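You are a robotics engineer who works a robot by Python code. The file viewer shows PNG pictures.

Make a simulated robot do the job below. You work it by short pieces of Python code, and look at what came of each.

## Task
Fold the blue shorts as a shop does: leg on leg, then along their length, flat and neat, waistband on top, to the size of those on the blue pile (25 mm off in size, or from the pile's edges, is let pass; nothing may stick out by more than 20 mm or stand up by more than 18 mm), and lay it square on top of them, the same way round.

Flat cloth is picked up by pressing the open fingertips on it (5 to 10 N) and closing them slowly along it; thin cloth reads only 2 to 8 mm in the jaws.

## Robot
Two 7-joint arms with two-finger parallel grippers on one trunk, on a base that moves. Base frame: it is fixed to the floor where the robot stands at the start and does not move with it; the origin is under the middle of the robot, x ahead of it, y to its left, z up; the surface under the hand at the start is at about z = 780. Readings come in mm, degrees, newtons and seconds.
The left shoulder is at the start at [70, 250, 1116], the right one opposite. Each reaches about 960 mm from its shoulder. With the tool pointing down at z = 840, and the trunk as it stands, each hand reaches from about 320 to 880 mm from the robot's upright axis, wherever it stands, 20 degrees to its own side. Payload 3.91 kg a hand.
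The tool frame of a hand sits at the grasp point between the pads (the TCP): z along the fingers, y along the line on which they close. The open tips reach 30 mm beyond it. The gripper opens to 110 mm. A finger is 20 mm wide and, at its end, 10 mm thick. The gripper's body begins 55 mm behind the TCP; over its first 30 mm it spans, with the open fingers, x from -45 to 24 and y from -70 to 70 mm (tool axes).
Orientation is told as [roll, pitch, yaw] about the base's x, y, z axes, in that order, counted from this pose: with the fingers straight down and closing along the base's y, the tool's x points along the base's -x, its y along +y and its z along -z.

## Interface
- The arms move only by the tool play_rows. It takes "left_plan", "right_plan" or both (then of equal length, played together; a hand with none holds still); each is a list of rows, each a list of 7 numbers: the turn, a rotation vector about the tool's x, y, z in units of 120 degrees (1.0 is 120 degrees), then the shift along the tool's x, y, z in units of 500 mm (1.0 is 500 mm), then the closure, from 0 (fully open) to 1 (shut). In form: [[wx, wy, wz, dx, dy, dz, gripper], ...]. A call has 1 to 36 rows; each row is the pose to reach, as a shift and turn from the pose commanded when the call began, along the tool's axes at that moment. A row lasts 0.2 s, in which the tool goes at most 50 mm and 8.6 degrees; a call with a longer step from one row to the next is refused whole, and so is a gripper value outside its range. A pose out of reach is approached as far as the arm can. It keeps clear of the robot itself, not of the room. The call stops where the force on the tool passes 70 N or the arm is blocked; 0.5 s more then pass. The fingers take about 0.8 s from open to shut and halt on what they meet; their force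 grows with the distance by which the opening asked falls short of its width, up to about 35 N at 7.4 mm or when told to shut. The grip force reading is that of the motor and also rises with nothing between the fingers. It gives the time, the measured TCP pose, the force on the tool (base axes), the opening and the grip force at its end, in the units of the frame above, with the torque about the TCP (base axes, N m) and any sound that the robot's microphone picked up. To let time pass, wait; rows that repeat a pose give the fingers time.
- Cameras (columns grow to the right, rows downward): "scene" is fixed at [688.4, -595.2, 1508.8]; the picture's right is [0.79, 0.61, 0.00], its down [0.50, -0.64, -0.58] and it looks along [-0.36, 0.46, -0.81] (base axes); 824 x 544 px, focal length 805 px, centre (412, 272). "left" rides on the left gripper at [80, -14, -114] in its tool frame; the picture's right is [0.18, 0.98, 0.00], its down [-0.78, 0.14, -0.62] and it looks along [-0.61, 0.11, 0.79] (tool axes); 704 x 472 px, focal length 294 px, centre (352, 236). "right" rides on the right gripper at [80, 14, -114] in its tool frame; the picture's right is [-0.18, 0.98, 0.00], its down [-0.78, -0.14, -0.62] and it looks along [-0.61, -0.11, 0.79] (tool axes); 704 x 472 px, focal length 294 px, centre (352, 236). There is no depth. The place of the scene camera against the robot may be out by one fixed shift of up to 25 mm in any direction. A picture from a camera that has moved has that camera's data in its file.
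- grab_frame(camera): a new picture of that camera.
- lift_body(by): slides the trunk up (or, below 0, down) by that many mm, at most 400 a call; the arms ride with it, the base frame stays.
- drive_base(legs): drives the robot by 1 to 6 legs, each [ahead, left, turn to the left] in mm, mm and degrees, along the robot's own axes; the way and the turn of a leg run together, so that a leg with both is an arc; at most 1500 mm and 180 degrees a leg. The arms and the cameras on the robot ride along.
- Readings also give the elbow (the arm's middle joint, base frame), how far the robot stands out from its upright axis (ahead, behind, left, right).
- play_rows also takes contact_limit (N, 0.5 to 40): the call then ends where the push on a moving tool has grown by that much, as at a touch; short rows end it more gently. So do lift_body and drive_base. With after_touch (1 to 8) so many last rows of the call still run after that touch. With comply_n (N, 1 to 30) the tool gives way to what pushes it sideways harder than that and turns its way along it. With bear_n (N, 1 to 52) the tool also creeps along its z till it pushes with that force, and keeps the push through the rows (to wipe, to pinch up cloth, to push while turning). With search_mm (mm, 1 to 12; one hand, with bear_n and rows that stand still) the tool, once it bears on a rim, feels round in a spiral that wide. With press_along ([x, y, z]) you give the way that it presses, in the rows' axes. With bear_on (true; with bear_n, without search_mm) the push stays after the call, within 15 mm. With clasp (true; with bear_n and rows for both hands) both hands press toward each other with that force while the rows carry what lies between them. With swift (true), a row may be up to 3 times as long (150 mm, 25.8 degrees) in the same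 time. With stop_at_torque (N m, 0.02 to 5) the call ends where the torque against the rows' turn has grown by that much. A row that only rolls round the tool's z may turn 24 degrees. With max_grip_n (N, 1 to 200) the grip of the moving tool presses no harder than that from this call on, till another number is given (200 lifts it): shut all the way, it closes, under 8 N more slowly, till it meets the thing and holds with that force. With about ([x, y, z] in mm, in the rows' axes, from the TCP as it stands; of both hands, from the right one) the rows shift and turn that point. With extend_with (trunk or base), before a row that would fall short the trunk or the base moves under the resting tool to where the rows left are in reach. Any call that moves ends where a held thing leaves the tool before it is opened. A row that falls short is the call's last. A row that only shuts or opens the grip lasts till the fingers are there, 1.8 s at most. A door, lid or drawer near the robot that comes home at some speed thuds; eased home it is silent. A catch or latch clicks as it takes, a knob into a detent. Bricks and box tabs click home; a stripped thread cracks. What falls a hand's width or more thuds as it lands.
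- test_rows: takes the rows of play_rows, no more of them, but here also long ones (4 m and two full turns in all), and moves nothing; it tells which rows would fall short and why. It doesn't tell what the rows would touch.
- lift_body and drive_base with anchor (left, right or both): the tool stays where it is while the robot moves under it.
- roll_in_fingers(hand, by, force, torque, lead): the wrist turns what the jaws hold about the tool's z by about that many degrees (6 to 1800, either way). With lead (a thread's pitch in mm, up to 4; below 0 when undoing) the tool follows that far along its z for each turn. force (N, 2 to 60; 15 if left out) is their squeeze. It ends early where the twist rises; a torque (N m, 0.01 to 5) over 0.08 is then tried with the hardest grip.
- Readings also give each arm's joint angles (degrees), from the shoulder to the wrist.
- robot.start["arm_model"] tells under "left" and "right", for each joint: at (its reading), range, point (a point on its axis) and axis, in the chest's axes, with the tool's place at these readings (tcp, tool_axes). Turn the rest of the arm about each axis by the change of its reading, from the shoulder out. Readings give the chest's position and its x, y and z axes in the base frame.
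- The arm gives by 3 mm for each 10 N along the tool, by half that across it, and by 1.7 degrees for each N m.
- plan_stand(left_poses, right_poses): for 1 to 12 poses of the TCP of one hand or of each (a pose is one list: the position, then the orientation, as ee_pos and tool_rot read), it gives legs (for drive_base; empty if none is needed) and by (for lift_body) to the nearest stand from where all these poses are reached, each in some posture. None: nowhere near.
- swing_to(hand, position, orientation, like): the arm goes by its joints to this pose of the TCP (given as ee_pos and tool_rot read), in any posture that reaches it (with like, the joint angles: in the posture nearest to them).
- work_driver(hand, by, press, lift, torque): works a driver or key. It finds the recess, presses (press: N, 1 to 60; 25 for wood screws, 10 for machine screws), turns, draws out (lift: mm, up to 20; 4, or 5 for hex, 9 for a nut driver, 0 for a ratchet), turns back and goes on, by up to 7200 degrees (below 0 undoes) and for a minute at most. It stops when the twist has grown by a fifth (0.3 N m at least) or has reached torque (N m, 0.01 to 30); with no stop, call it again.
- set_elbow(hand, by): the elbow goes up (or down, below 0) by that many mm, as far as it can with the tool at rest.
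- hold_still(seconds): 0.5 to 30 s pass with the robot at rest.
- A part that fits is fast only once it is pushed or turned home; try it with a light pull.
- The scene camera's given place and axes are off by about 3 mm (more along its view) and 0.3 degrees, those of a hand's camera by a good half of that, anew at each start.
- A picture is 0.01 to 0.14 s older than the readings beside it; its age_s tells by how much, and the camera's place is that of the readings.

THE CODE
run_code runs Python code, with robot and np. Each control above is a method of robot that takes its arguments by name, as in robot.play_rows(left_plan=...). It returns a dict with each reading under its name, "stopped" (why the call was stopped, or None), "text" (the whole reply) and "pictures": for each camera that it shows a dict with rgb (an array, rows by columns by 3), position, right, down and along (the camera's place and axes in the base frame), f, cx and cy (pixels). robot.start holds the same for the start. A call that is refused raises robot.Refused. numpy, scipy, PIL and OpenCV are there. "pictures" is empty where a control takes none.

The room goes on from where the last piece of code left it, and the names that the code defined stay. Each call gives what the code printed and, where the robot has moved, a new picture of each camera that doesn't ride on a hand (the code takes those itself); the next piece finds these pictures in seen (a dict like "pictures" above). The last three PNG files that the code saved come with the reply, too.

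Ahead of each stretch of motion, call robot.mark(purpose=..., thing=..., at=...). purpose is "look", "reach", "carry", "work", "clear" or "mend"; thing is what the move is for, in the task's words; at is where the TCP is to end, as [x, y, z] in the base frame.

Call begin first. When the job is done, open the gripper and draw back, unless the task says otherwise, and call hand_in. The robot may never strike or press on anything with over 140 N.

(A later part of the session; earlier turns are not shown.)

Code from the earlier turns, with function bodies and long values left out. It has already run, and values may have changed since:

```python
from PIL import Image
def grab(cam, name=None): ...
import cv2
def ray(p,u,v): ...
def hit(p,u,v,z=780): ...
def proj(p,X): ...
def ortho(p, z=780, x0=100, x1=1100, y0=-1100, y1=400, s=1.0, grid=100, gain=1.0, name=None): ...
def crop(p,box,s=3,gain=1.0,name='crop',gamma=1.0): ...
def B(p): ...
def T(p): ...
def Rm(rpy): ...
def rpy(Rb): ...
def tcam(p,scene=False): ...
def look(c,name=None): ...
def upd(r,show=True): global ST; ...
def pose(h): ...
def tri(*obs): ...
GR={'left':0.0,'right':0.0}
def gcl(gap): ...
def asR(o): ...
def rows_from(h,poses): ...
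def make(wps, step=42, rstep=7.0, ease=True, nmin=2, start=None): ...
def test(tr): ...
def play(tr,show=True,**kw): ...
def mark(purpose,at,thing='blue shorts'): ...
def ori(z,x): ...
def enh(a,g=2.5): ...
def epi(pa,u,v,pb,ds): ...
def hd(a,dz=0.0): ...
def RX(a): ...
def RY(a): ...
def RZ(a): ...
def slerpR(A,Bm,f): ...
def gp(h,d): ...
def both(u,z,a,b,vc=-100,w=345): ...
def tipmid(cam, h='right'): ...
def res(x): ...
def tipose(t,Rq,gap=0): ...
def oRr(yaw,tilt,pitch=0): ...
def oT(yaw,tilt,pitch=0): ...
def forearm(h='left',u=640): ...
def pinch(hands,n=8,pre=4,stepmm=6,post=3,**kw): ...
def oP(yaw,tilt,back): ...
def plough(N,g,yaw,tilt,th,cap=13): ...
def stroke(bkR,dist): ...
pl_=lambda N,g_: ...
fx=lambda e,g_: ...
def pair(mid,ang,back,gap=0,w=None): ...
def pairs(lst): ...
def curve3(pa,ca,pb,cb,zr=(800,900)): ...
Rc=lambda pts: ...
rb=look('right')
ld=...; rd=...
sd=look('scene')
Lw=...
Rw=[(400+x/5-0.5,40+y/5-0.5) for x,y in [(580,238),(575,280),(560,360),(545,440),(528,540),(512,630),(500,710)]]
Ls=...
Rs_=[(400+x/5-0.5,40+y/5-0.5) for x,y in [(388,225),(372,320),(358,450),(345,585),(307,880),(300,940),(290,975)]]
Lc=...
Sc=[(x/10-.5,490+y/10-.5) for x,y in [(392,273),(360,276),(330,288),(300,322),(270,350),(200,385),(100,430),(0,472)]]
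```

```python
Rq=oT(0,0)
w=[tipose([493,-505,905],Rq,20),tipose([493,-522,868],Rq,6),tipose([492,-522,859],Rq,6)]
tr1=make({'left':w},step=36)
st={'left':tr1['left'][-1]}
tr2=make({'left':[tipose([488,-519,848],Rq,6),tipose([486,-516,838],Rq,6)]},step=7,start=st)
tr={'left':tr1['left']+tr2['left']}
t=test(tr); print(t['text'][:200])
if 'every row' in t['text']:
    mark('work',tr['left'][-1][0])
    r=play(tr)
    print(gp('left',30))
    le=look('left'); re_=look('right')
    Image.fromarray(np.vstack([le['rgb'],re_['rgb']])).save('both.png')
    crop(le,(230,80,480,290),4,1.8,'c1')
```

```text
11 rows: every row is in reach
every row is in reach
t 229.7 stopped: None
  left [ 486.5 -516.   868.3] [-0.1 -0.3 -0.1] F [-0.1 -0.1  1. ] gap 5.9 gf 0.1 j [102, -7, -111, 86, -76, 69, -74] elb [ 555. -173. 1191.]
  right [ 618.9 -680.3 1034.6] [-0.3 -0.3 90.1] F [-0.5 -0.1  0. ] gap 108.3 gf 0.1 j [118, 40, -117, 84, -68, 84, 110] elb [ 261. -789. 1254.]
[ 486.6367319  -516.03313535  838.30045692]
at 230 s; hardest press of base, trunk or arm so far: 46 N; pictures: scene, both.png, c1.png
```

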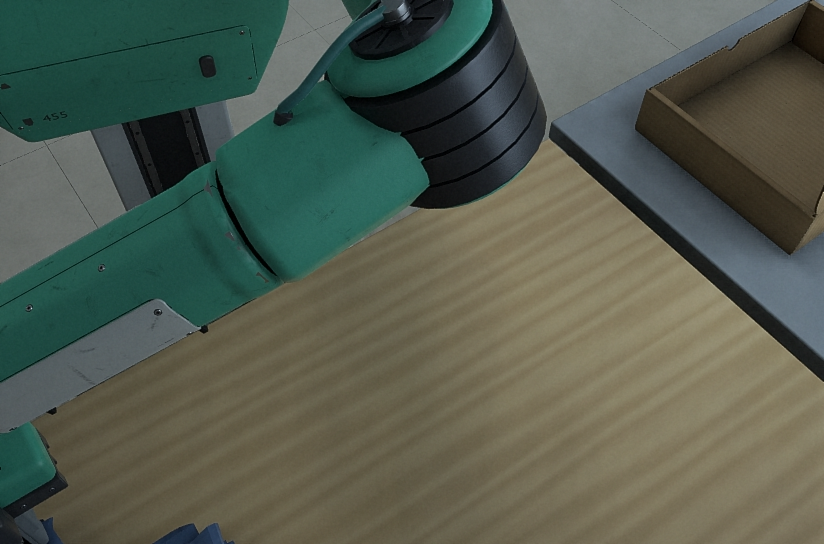

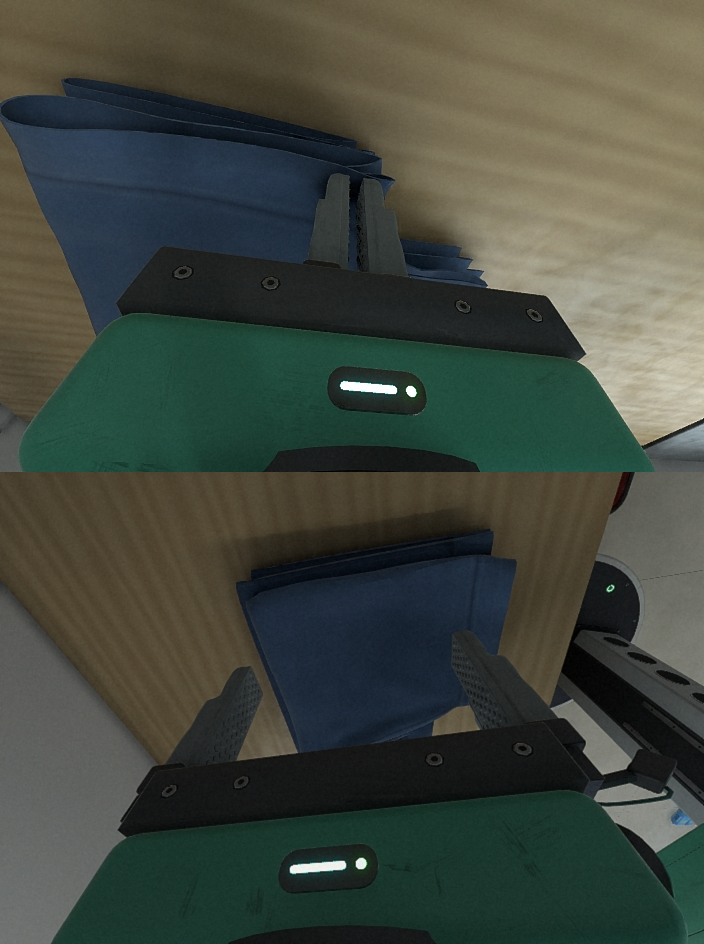

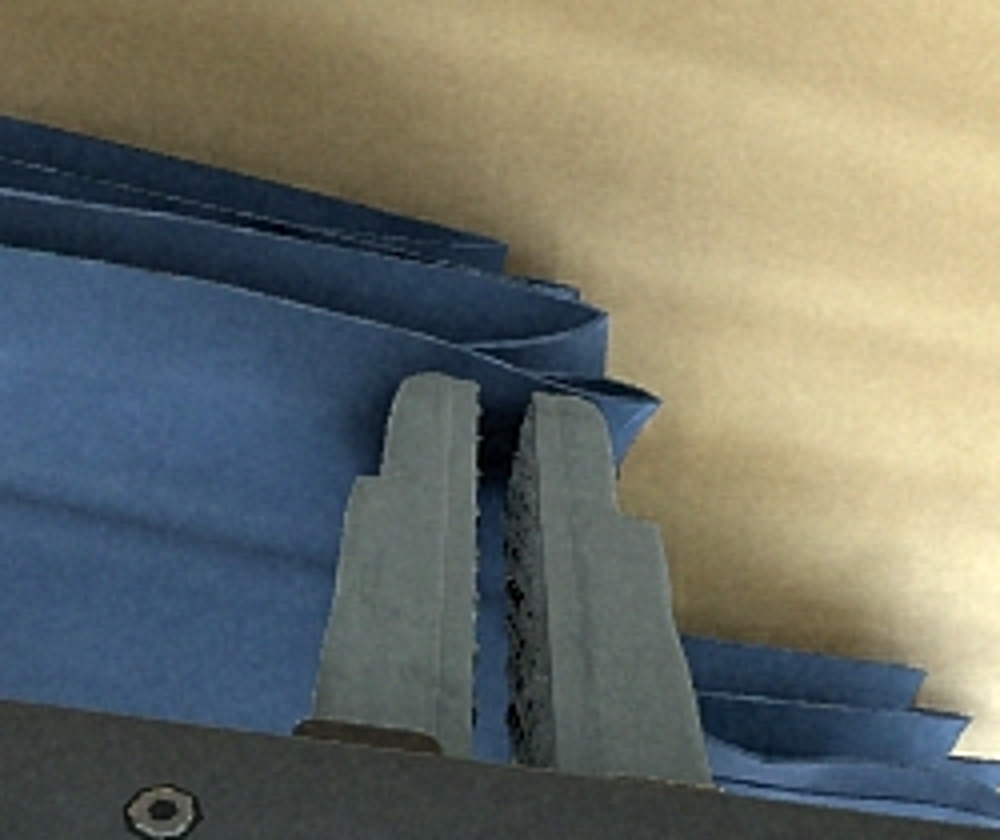

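```python
pl,Rl=pose('left')
mark('work',pl-[0,0,4])
r=play({'left':[(pl,Rl,GR['left'])]*6},bear_n=10)
print(gp('left',30))
pl,Rl=pose('left')
tr=make({'left':[(pl+[0,0,25],Rl,6),(pl+[-8,6,60],oT(0,0),40),([455,-490,960],oT(0,0),110)]},step=30)
t=test(tr); print(t['text'][:200])
if 'every row' in t['text']:
    mark('clear',[455,-490,960])
    r=play(tr)
    lf=look('left'); rf=look('right'); sf=look('scene')
    Image.fromarray(np.vstack([lf['rgb'],rf['rgb']])).save('both.png')
    crop(lf,(40,60,400,270),3,1.9,'c1')
    crop(sf,(0,490,100,544),10,2.0,'c4')
```

```text
t 231.2 stopped: None
  left [ 486.2 -516.6  864.3] [-0.3 -0.5 -0.1] F [ 0.7 -0.2  9.2] gap 5.9 gf 0.3 j [102, -8, -111, 86, -76, 68, -74] elb [ 555. -174. 1188.]
  right [ 618.7 -680.2 1034.6] [-0.3 -0.3 90.1] F [-0.5 -0.2  0. ] gap 108.3 gf 0.1 j [118, 40, -117, 84, -68, 84, 110] elb [ 261. -789. 1254.]
[ 486.49974255 -516.73105302  834.30155352]
6 rows: every row is in reach
every row is in reach
t 232.9 stopped: None
  left [ 454.8 -489.6  956.2] [0.2 0.2 0. ] F [ 0.   0.3 -0.1] gap 109.9 gf 0.1 j [110, -3, -105, 95, -70, 74, -71] elb [ 553. -145. 1247.]
  right [ 618.8 -680.3 1034.7] [-0.3 -0.3 90.1] F [-0.5 -0.1 -0.2] gap 108.3 gf 0.1 j [118, 40, -117, 84, -68, 84, 110] elb [ 261. -789. 1255.]
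at 233 s; hardest press of base, trunk or arm so far: 46 N; pictures: scene, both.png, c1.png, c4.png
```

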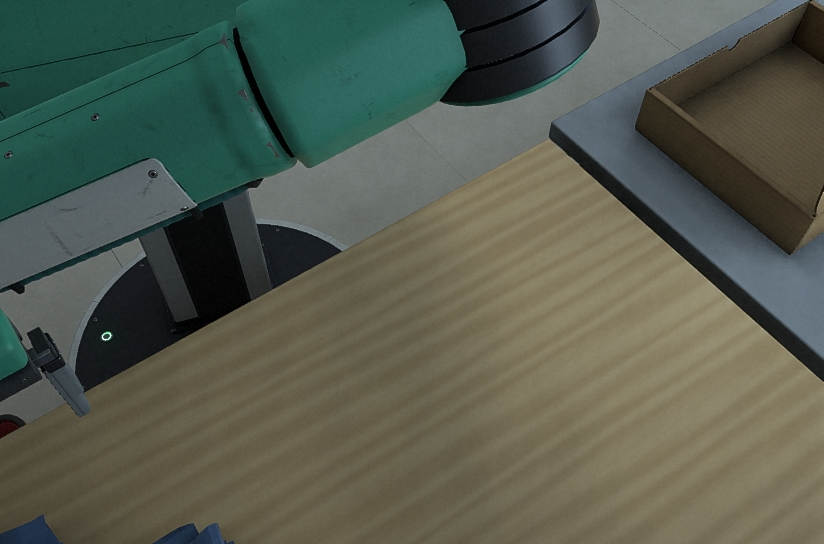

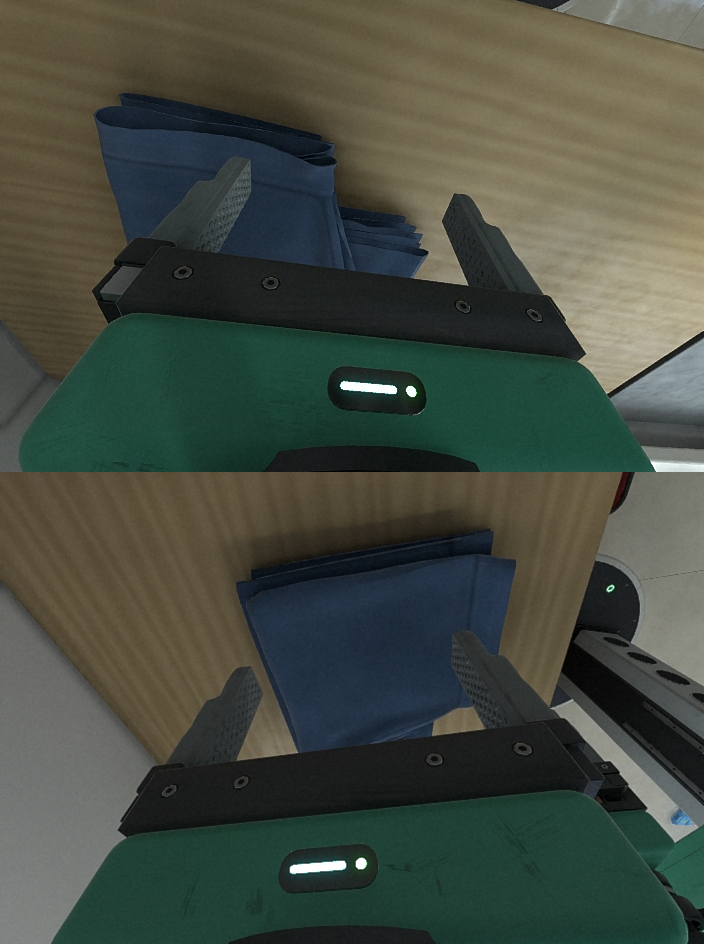

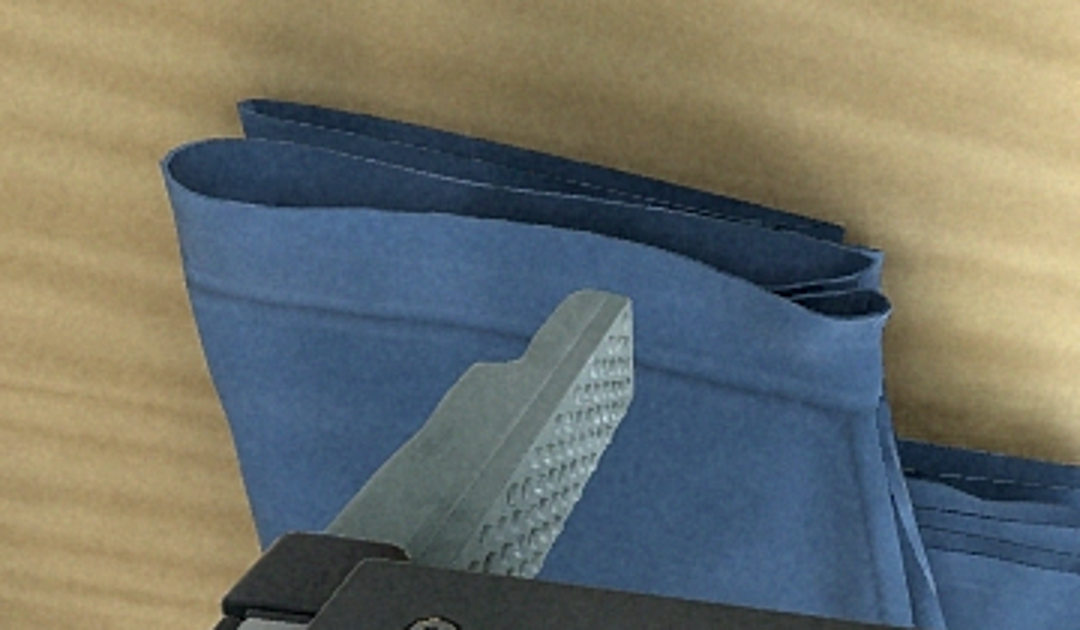

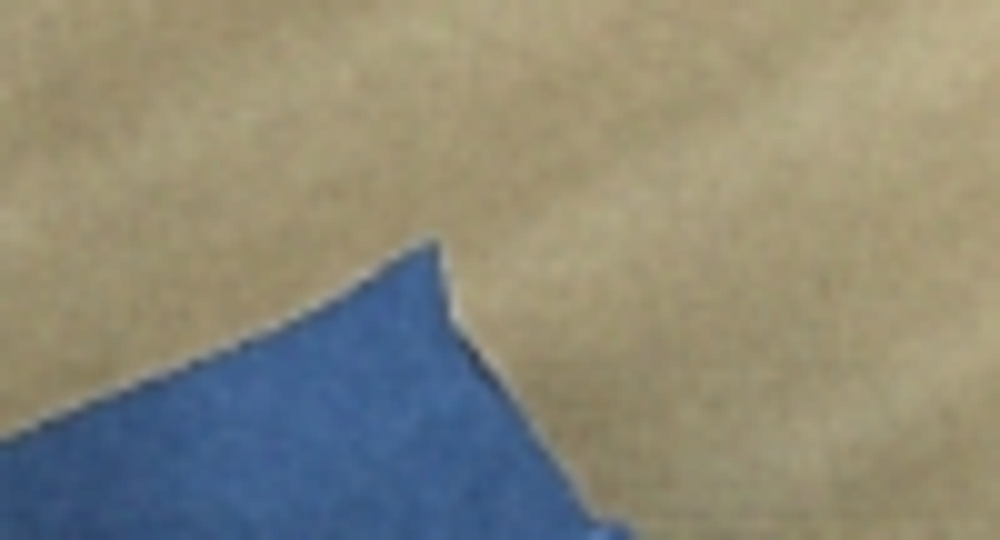

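```python
crop(lf,(260,125,350,200),11,1.9,'c2')
def P3(l): return [(40+x/3-.5,60+y/3-.5) for x,y in l]
Lc=P3([(891,312),(870,316),(845,319),(815,312),(780,296),(740,277),(690,256),(640,242),(580,230),(500,220),(430,211),(370,209),(290,206),(230,202),(190,192),(165,172),(162,162)])
Sc=[(x/10-.5,490+y/10-.5) for x,y in [(436,240),(400,258),(350,290),(280,325),(200,358),(100,398),(0,440)]]
for q in curve3(sf,Sc,lf,Lc,(820,910)): print(q)
print()
for q in curve3(rf,Rw,lf,Lc,(820,910)): print(q)
print()
for q in curve3(ld,Lw,lf,Lc,(820,910)): print(q)
print(tri((lf,40+891/3-.5,60+312/3-.5),(sf,43.1,513.5)))
```

```text
([475.0, -497.0, 846.0], np.float64(0.2))
([475.0, -500.0, 848.0], np.float64(0.3))
([476.0, -504.0, 849.0], np.float64(0.1))
([476.0, -509.0, 851.0], np.float64(0.2))
([476.0, -515.0, 852.0], np.float64(0.1))
([474.0, -522.0, 852.0], np.float64(0.3))
([472.0, -530.0, 851.0], np.float64(0.3))

([467.0, -674.0, 848.0], np.float64(0.6))
([469.0, -668.0, 854.0], np.float64(0.4))
([470.0, -655.0, 856.0], np.float64(0.2))
([470.0, -639.0, 853.0], np.float64(0.2))
([468.0, -616.0, 848.0], np.float64(0.3))
([468.0, -594.0, 846.0], np.float64(0.2))
([467.0, -574.0, 846.0], np.float64(0.1))

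([466.0, -668.0, 858.0], np.float64(1.6))
([471.0, -676.0, 848.0], np.float64(2.2))
([475.0, -684.0, 836.0], np.float64(0.2))
([472.0, -660.0, 852.0], np.float64(0.2))
([472.0, -645.0, 850.0], np.float64(0.1))
([470.0, -623.0, 846.0], np.float64(0.1))
([470.0, -608.0, 842.0], np.float64(0.2))
([470.0, -590.0, 840.0], np.float64(0.4))
([473.0, -571.0, 832.0], np.float64(0.2))
(array([ 474.6, -497. ,  846.5]), [[0.1, -0.0], [-0.1, 0.1]])
at 233 s; hardest press of base, trunk or arm so far: 46 N; pictures: c2.png
```

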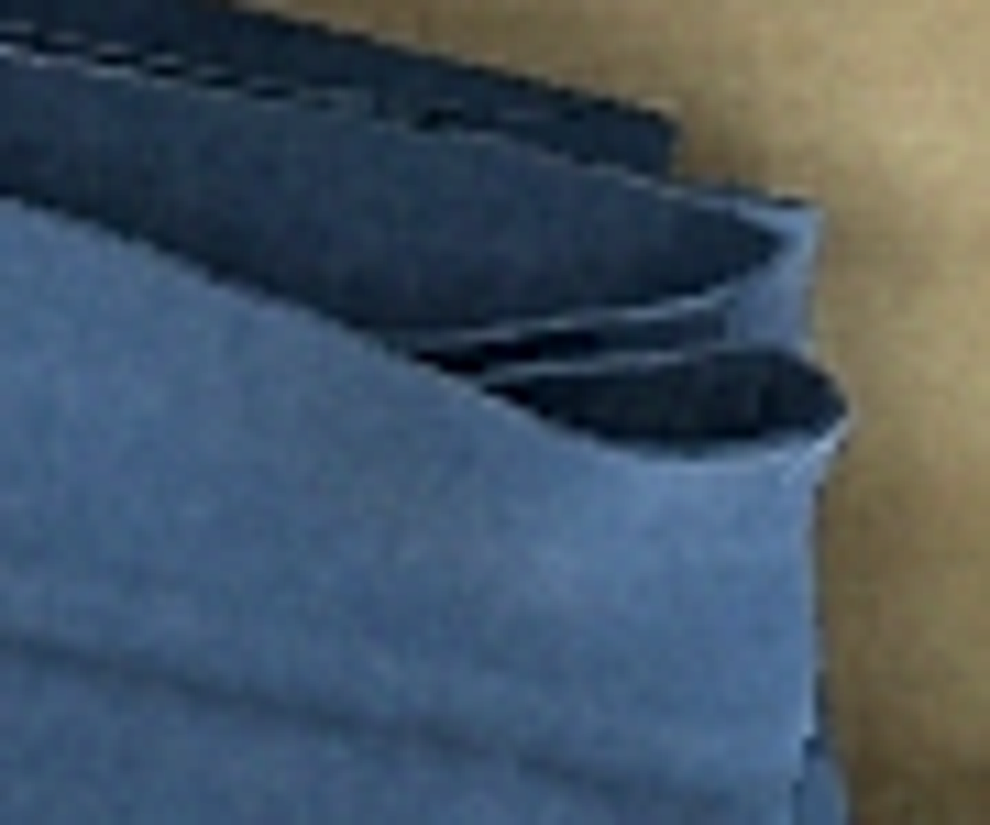

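```python
def bluem(c):
    a=cv2.GaussianBlur(c['rgb'].astype(np.float32),(0,0),0.6); return (a[...,2]-a[...,0])/(a.sum(2)+1)
def sil(c,u,z=850,v0=-760,v1=-640):
    vs=np.arange(v0,v1,0.25); X=np.stack([np.full_like(vs,u),vs,np.full_like(vs,z)],1); uv,w=proj(c,X)
    m=cv2.remap(bluem(c),uv[:,0].astype(np.float32)[None],uv[:,1].astype(np.float32)[None],cv2.INTER_LINEAR)[0]
    i=np.argmax(m>0.03); return vs[i]
for u in range(480,741,20):
    print(u,[ (n,sil(c,u)) for n,c in (('ld',ld),('le',le),('lf',lf))])
for n,c in (('ld',ld),('le',le),('lf',lf),('rd',rd),('rb',rb)): print(n,c['position'].round())
ims=[ortho(c,850,440,780,-740,-620,2.5,20,2.0) for c in (ld,le,rf,rb)]
Image.fromarray(np.hstack(ims)).save('o_m.png')
```

```text
480 [('ld', np.float64(-674.5)), ('le', np.float64(-671.75)), ('lf', np.float64(-673.5))]
500 [('ld', np.float64(-676.75)), ('le', np.float64(-674.25)), ('lf', np.float64(-676.75))]
520 [('ld', np.float64(-678.75)), ('le', np.float64(-676.5)), ('lf', np.float64(-678.5))]
540 [('ld', np.float64(-678.75)), ('le', np.float64(-676.75)), ('lf', np.float64(-678.5))]
560 [('ld', np.float64(-680.25)), ('le', np.float64(-679.0)), ('lf', np.float64(-680.25))]
580 [('ld', np.float64(-681.75)), ('le', np.float64(-680.5)), ('lf', np.float64(-681.5))]
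600 [('ld', np.float64(-683.75)), ('le', np.float64(-683.0)), ('lf', np.float64(-684.75))]
620 [('ld', np.float64(-686.25)), ('le', np.float64(-685.75)), ('lf', np.float64(-700.5))]
640 [('ld', np.float64(-688.25)), ('le', np.float64(-688.0)), ('lf', np.float64(-685.5))]
660 [('ld', np.float64(-689.25)), ('le', np.float64(-701.25)), ('lf', np.float64(-692.75))]
680 [('ld', np.float64(-689.0)), ('le', np.float64(-714.75)), ('lf', np.float64(-736.5))]
700 [('ld', np.float64(-691.5)), ('le', np.float64(-728.25)), ('lf', np.float64(-737.5))]
720 [('ld', np.float64(-664.5)), ('le', np.float64(-742.25)), ('lf', np.float64(-737.5))]
740 [('ld', np.float64(-678.0)), ('le', np.float64(-756.0)), ('lf', np.float64(-749.0))]
ld [ 411. -454. 1107.]
le [ 406. -530.  981.]
lf [ 375. -504. 1069.]
rd [ 604. -760. 1148.]
rb [ 506. -754.  971.]
at 233 s; hardest press of base, trunk or arm so far: 46 N; pictures: o_m.png
```

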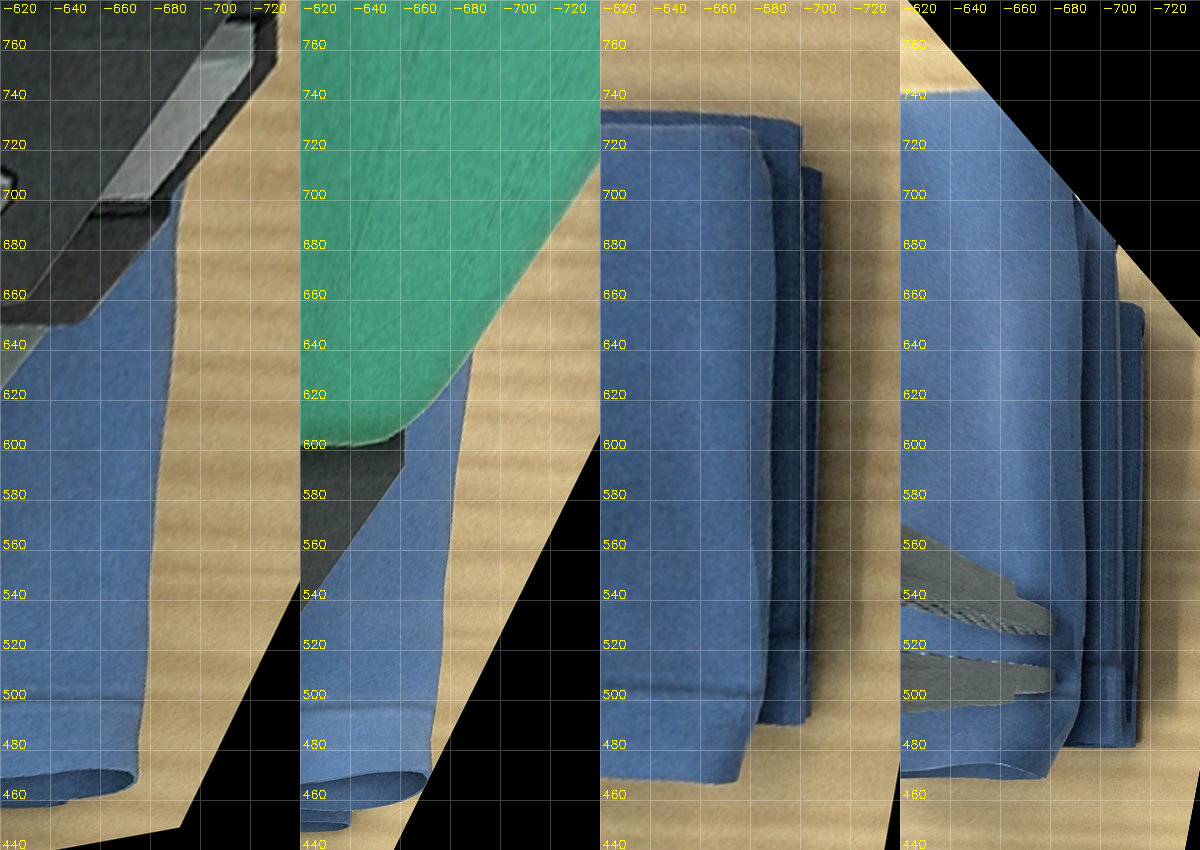

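```python
crop(rb,(340,75,470,185),8,2.4,'c1')
crop(rf,(420,45,530,125),9,2.4,'c2')
crop(rb,(0,140,160,380),4,2.0,'c3')
```

```text
at 233 s; hardest press of base, trunk or arm so far: 46 N; pictures: c1.png, c2.png, c3.png
```

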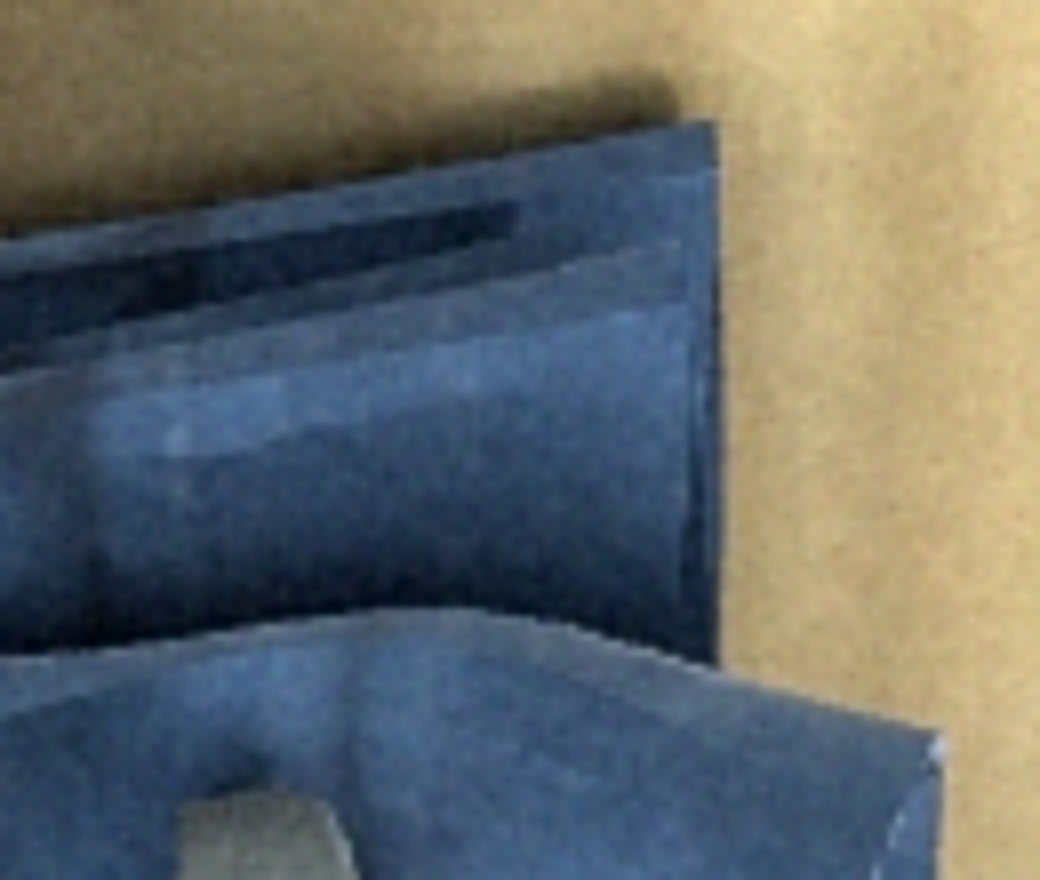

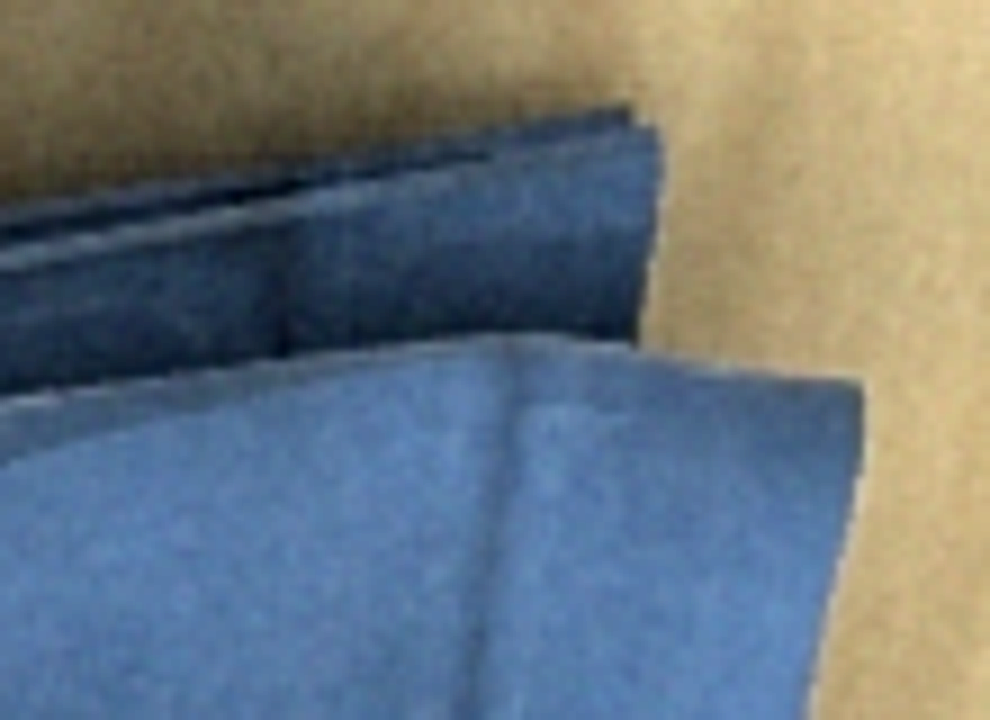

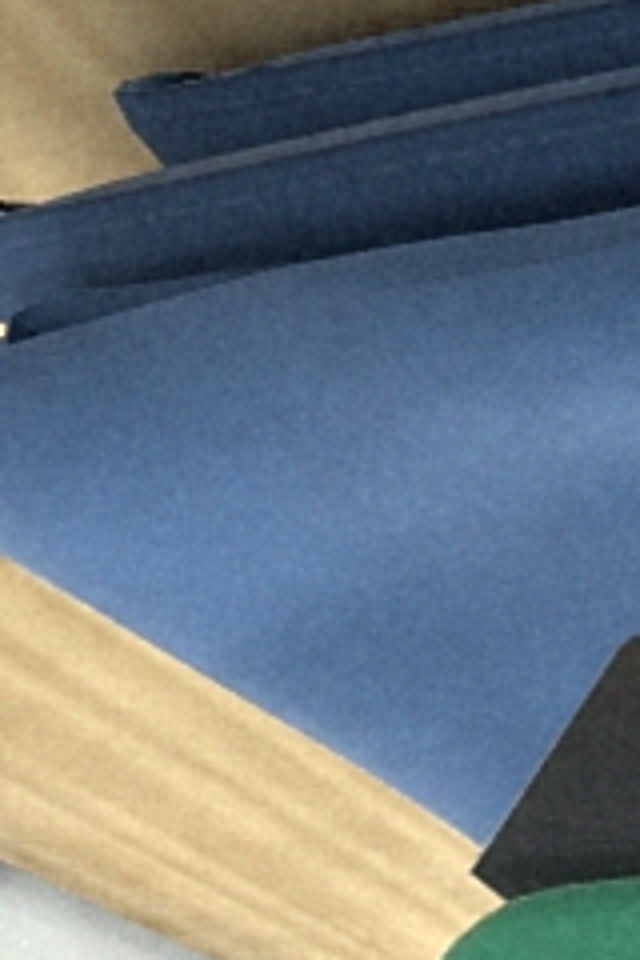

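```python
print('upper waist corner',tri((rb,340+682/8-.5,75+243/8-.5),(rf,420+658/9-.5,45+130/9-.5)))
print('lower waist corner',tri((rb,340+714/8-.5,75+121/8-.5),(rf,420+628/9-.5,45+106/9-.5)))
print('lower far corner',tri((rb,116/4-.5,140+90/4-.5),(rf,225+184/7-.5,60+270/7-.5)))
print('my seam line at edge',tri((rb,340+350/8-.5,75+620/8-.5),(rf,420+518/9-.5,45+345/9-.5)))
A_=[(x/4-.5,140+y/4-.5) for x,y in [(2,556),(100,615),(200,672),(300,730),(400,792),(480,843)]]
Bf=[(225+x/7-.5,60+y/7-.5) for x,y in [(150,490),(156,560),(200,660),(240,760),(285,880),(325,980)]]+[(283,226),(296,255)]
for q in curve3(rb,A_,rf,Bf,(820,900)): print(q)
crop(rf,(225,100,375,300),5,2.0,'c3')
```

```text
upper waist corner (array([ 475.3, -693.3,  809.7]), [[-0.3, -0.3], [0.1, 0.2]])
lower waist corner (array([ 466.6, -689.9,  777.2]), [[-0.6, -0.6], [0.3, 0.3]])
lower far corner (array([ 733.8, -697.5,  787.6]), [[0.4, 0.4], [-0.1, -0.2]])
my seam line at edge (array([ 499.6, -682.7,  836.5]), [[3.1, 3.0], [-1.6, -1.6]])
([726.0, -661.0, 860.0], np.float64(0.2))
([726.0, -646.0, 859.0], np.float64(0.1))
([728.0, -629.0, 858.0], np.float64(0.3))
([728.0, -609.0, 856.0], np.float64(0.1))
([727.0, -587.0, 856.0], np.float64(0.2))
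([726.0, -567.0, 857.0], np.float64(0.2))
at 233 s; hardest press of base, trunk or arm so far: 46 N; pictures: c3.png
```

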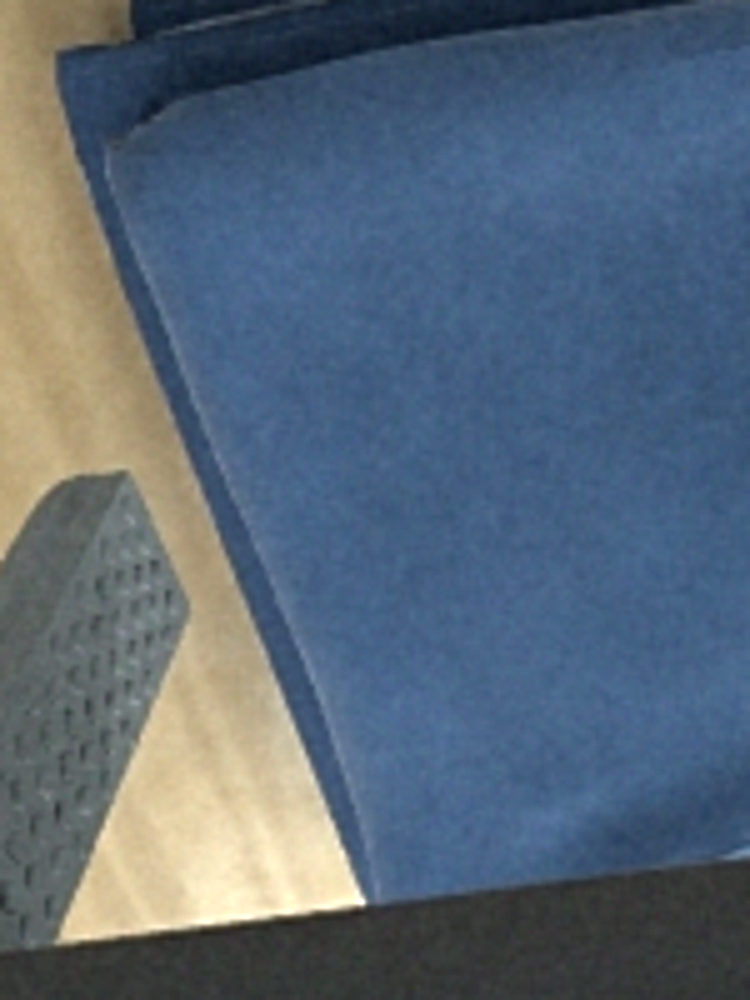

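```python
RL=oT(0,0); RR=oT(90,0)
tr=make({'left':[tipose([640,-500,915],RL,100),tipose([720,-505,880],RL,100)],
         'right':[tipose([675,-672,935],RR,60),tipose([692,-668,876],RR,45)]},step=40)
t=test(tr); print(t['text'][:300])
if 'every row' in t['text']:
    mark('reach',tr['left'][-1][0])
    r=play(tr)
    lg=look('left'); rg=look('right')
    Image.fromarray(np.clip(np.vstack([lg['rgb'],rg['rgb']])*1.5,0,255).astype(np.uint8)).save('both.png')
    ortho(lg,855,560,820,-740,-340,2.2,20,1.7,'o_l')
    ortho(rg,855,560,820,-740,-340,2.2,20,1.7,'o_r')
    print(lg['position'],rg['position'])
```

```text
9 rows: every row is in reach
every row is in reach
t 235.2 stopped: None
  left [ 721.2 -505.5  908.6] [-0.1  0.4 -0.2] F [-0.3  0.4  0.1] gap 101.5 gf 0.1 j [97, -6, -108, 47, -72, 81, -112] elb [ 563. -169. 1155.]
  right [ 692.8 -668.2  905.8] [ 0.1  0.  90.1] F [-0.5 -0.4  0.1] gap 44.3 gf 0.0 j [104, 30, -118, 69, -71, 75, 107] elb [ 339. -750. 1188.]
[ 641.70538527 -518.91487598 1022.2       ] [ 678.38155922 -747.30337889 1019.4       ]
at 235 s; hardest press of base, trunk or arm so far: 46 N; pictures: scene, both.png, o_l.png, o_r.png
```

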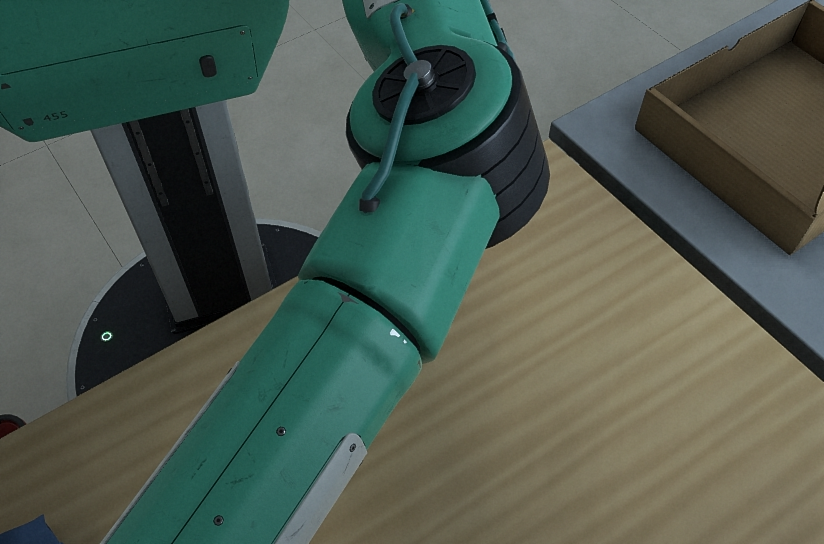

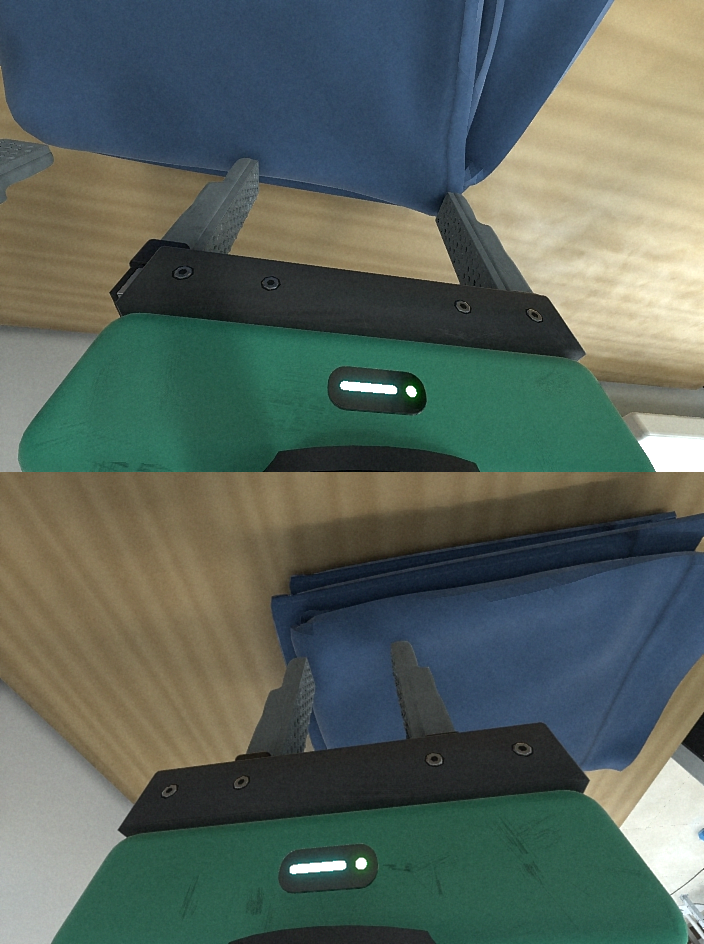

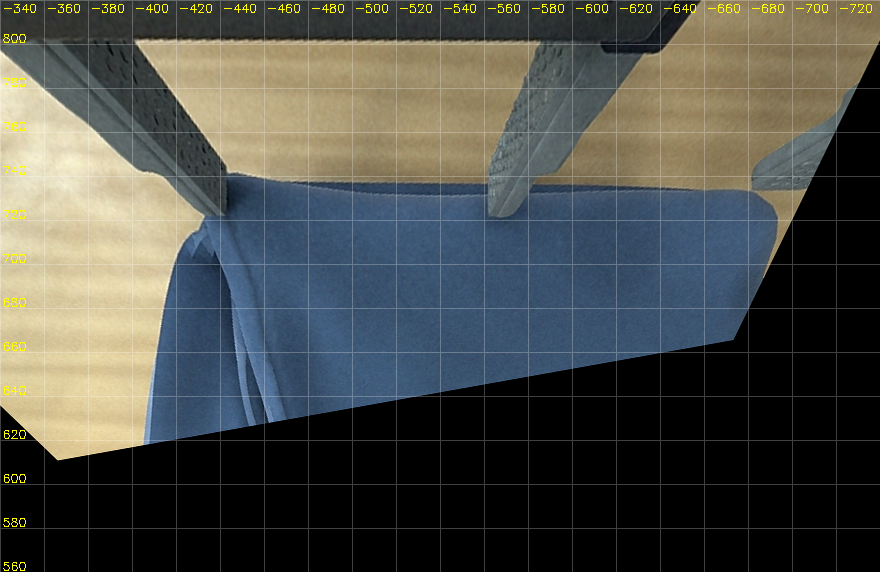

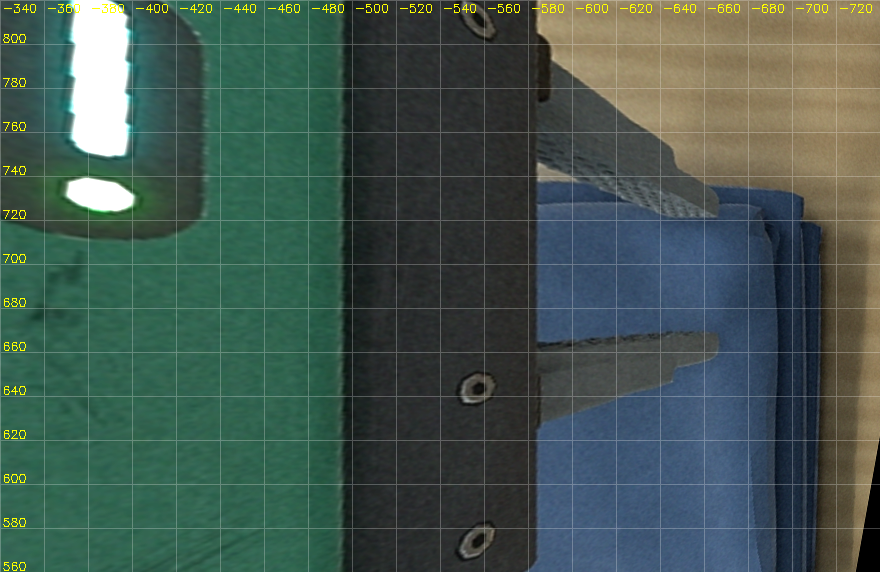

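```python
tr=make({'left':[tipose([722,-499,866],RL,100),tipose([722,-499,849],RL,100)],
         'right':[tipose([691,-671,862],RR,45),tipose([691,-671,845],RR,45)]},step=10)
mark('work',tr['left'][-1][0])
r=play(tr)
pl,Rl=pose('left'); pr,Rr_=pose('right')
if not r.get('stopped'):
    r=play({'left':[(pl,Rl,GR['left'])]*8,'right':[(pr,Rr_,GR['right'])]*8},bear_n=14)
print(gp('left',30),gp('right',30))
lh=look('left'); rh=look('right')
Image.fromarray(np.clip(np.vstack([lh['rgb'],rh['rgb']])*1.5,0,255).astype(np.uint8)).save('both.png')
ortho(lh,845,560,820,-740,-340,2.2,20,1.7,'o_l')
ortho(rh,845,560,820,-740,-340,2.2,20,1.7,'o_r')
```

```text
t 236.6 stopped: None
  left [ 722.2 -498.7  880.5] [ 0.2 -0.4  0.3] F [0.1 0.9 2.8] gap 99.6 gf 0.1 j [95, -6, -110, 49, -73, 78, -111] elb [ 567. -165. 1142.]
  right [ 690.7 -670.5  875.5] [ 0.1  0.  90.1] F [-0.1 -0.3  1.4] gap 44.3 gf 0.1 j [102, 30, -120, 69, -71, 72, 106] elb [ 342. -751. 1177.]
t 238.8 stopped: None
  left [ 722.4 -498.9  871.6] [ 0.1 -0.6  0.2] F [ 2.3 -1.7  8.9] gap 99.6 gf 0.5 j [94, -6, -110, 48, -74, 78, -111] elb [ 567. -167. 1136.]
  right [ 691.  -671.2  863.6] [-0.4  0.  90.1] F [-0.1 -0.6 11.6] gap 44.3 gf 0.4 j [101, 30, -120, 69, -72, 71, 106] elb [ 343. -751. 1170.]
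[ 722.74813038 -498.80737772  841.60169061] [ 691.19255686 -671.18960664  833.60073108]
at 239 s; hardest press of base, trunk or arm so far: 46 N; pictures: scene, both.png, o_l.png, o_r.png
```

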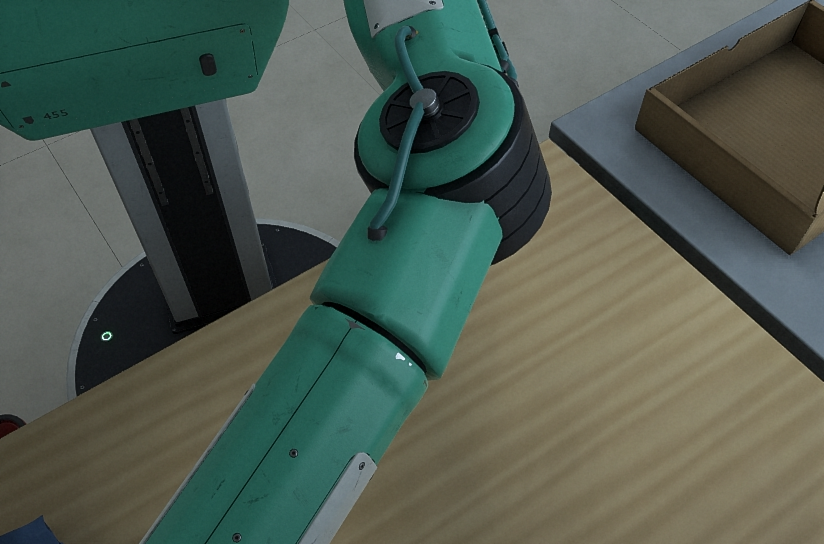

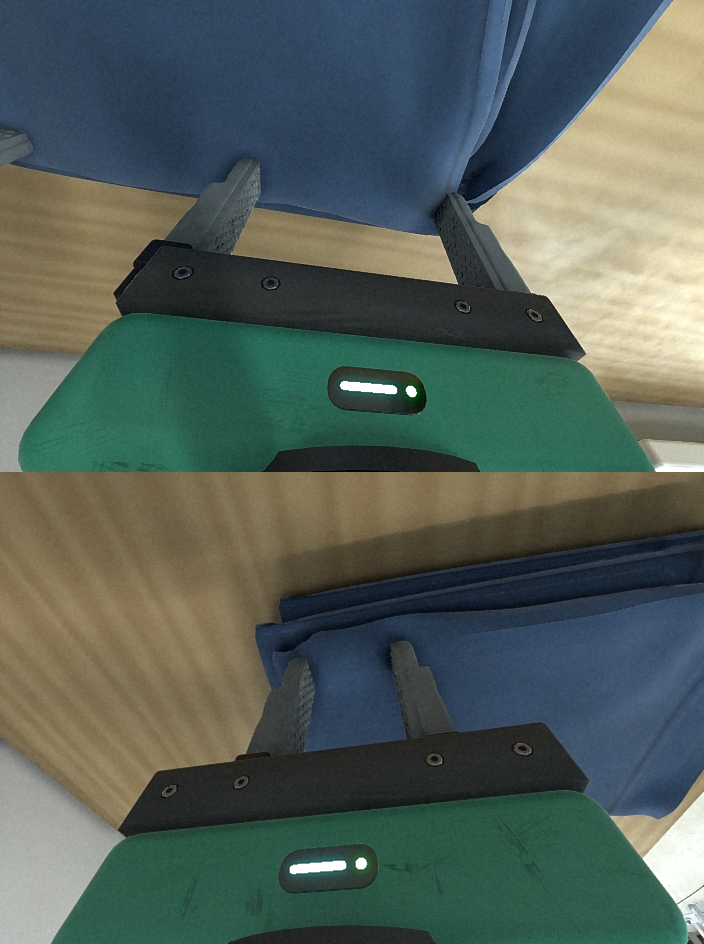

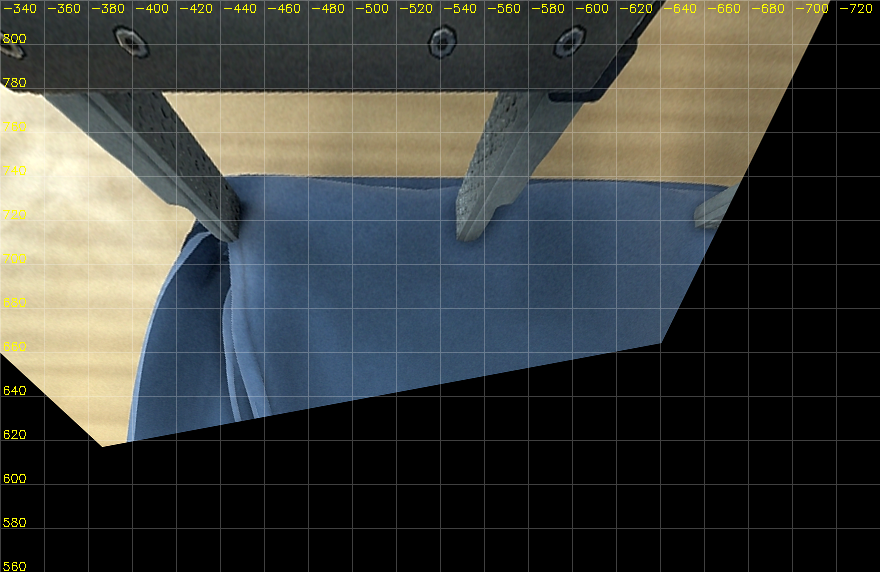

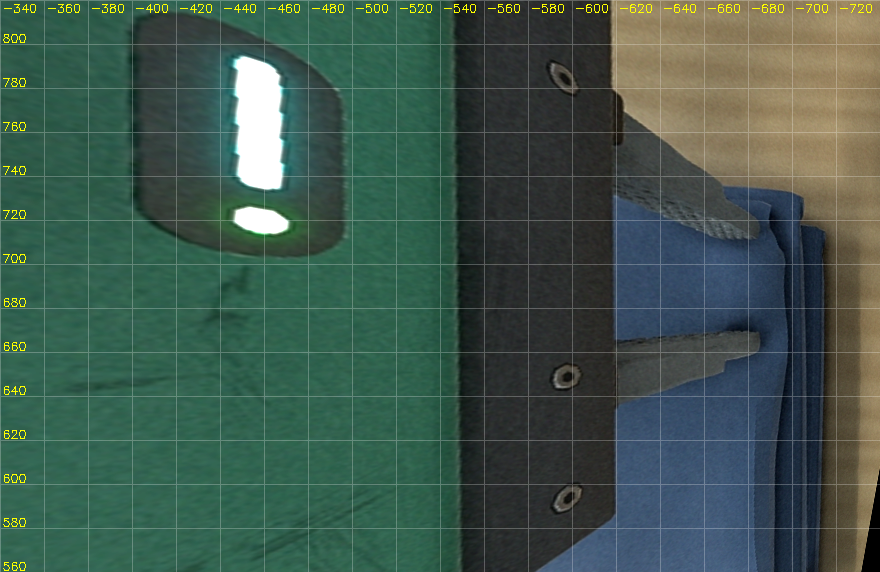

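```python
pl,Rl=pose('left'); pr,Rr_=pose('right')
tr=make({'left':[(pl+[0,0,20],RL,100),([721,-503,909],RL,100)],'right':[(pr+[0,0,20],RR,45),([692,-669,906],RR,45)]},step=18)
mark('clear',[721,-503,909])
r=play(tr)
li=look('left'); ri=look('right')
a=[ortho(c,855,600,780,-740,-380,2.6,20,1.7) for c in (lg,li)]
Image.fromarray(np.vstack(a)).save('o_l.png')
a=[ortho(c,855,450,780,-740,-580,3,20,1.7) for c in (rg,ri)]
Image.fromarray(np.hstack(a)).save('o_r.png')
Image.fromarray(np.clip(np.vstack([li['rgb'],ri['rgb']])*1.5,0,255).astype(np.uint8)).save('both.png')
```

```text
t 240.0 stopped: None
  left [ 720.6 -502.9  903.7] [0.1 0.2 0.2] F [ 0.   0.3 -0.1] gap 99.6 gf 0.1 j [96, -6, -108, 48, -72, 80, -111] elb [ 565. -167. 1152.]
  right [ 691.5 -668.5  899.3] [ 0.3  0.  89.7] F [-0.3 -0.5 -0.1] gap 44.3 gf 0.1 j [103, 30, -119, 69, -71, 74, 107] elb [ 339. -751. 1187.]
at 240 s; hardest press of base, trunk or arm so far: 46 N; pictures: scene, o_l.png, o_r.png, both.png
```

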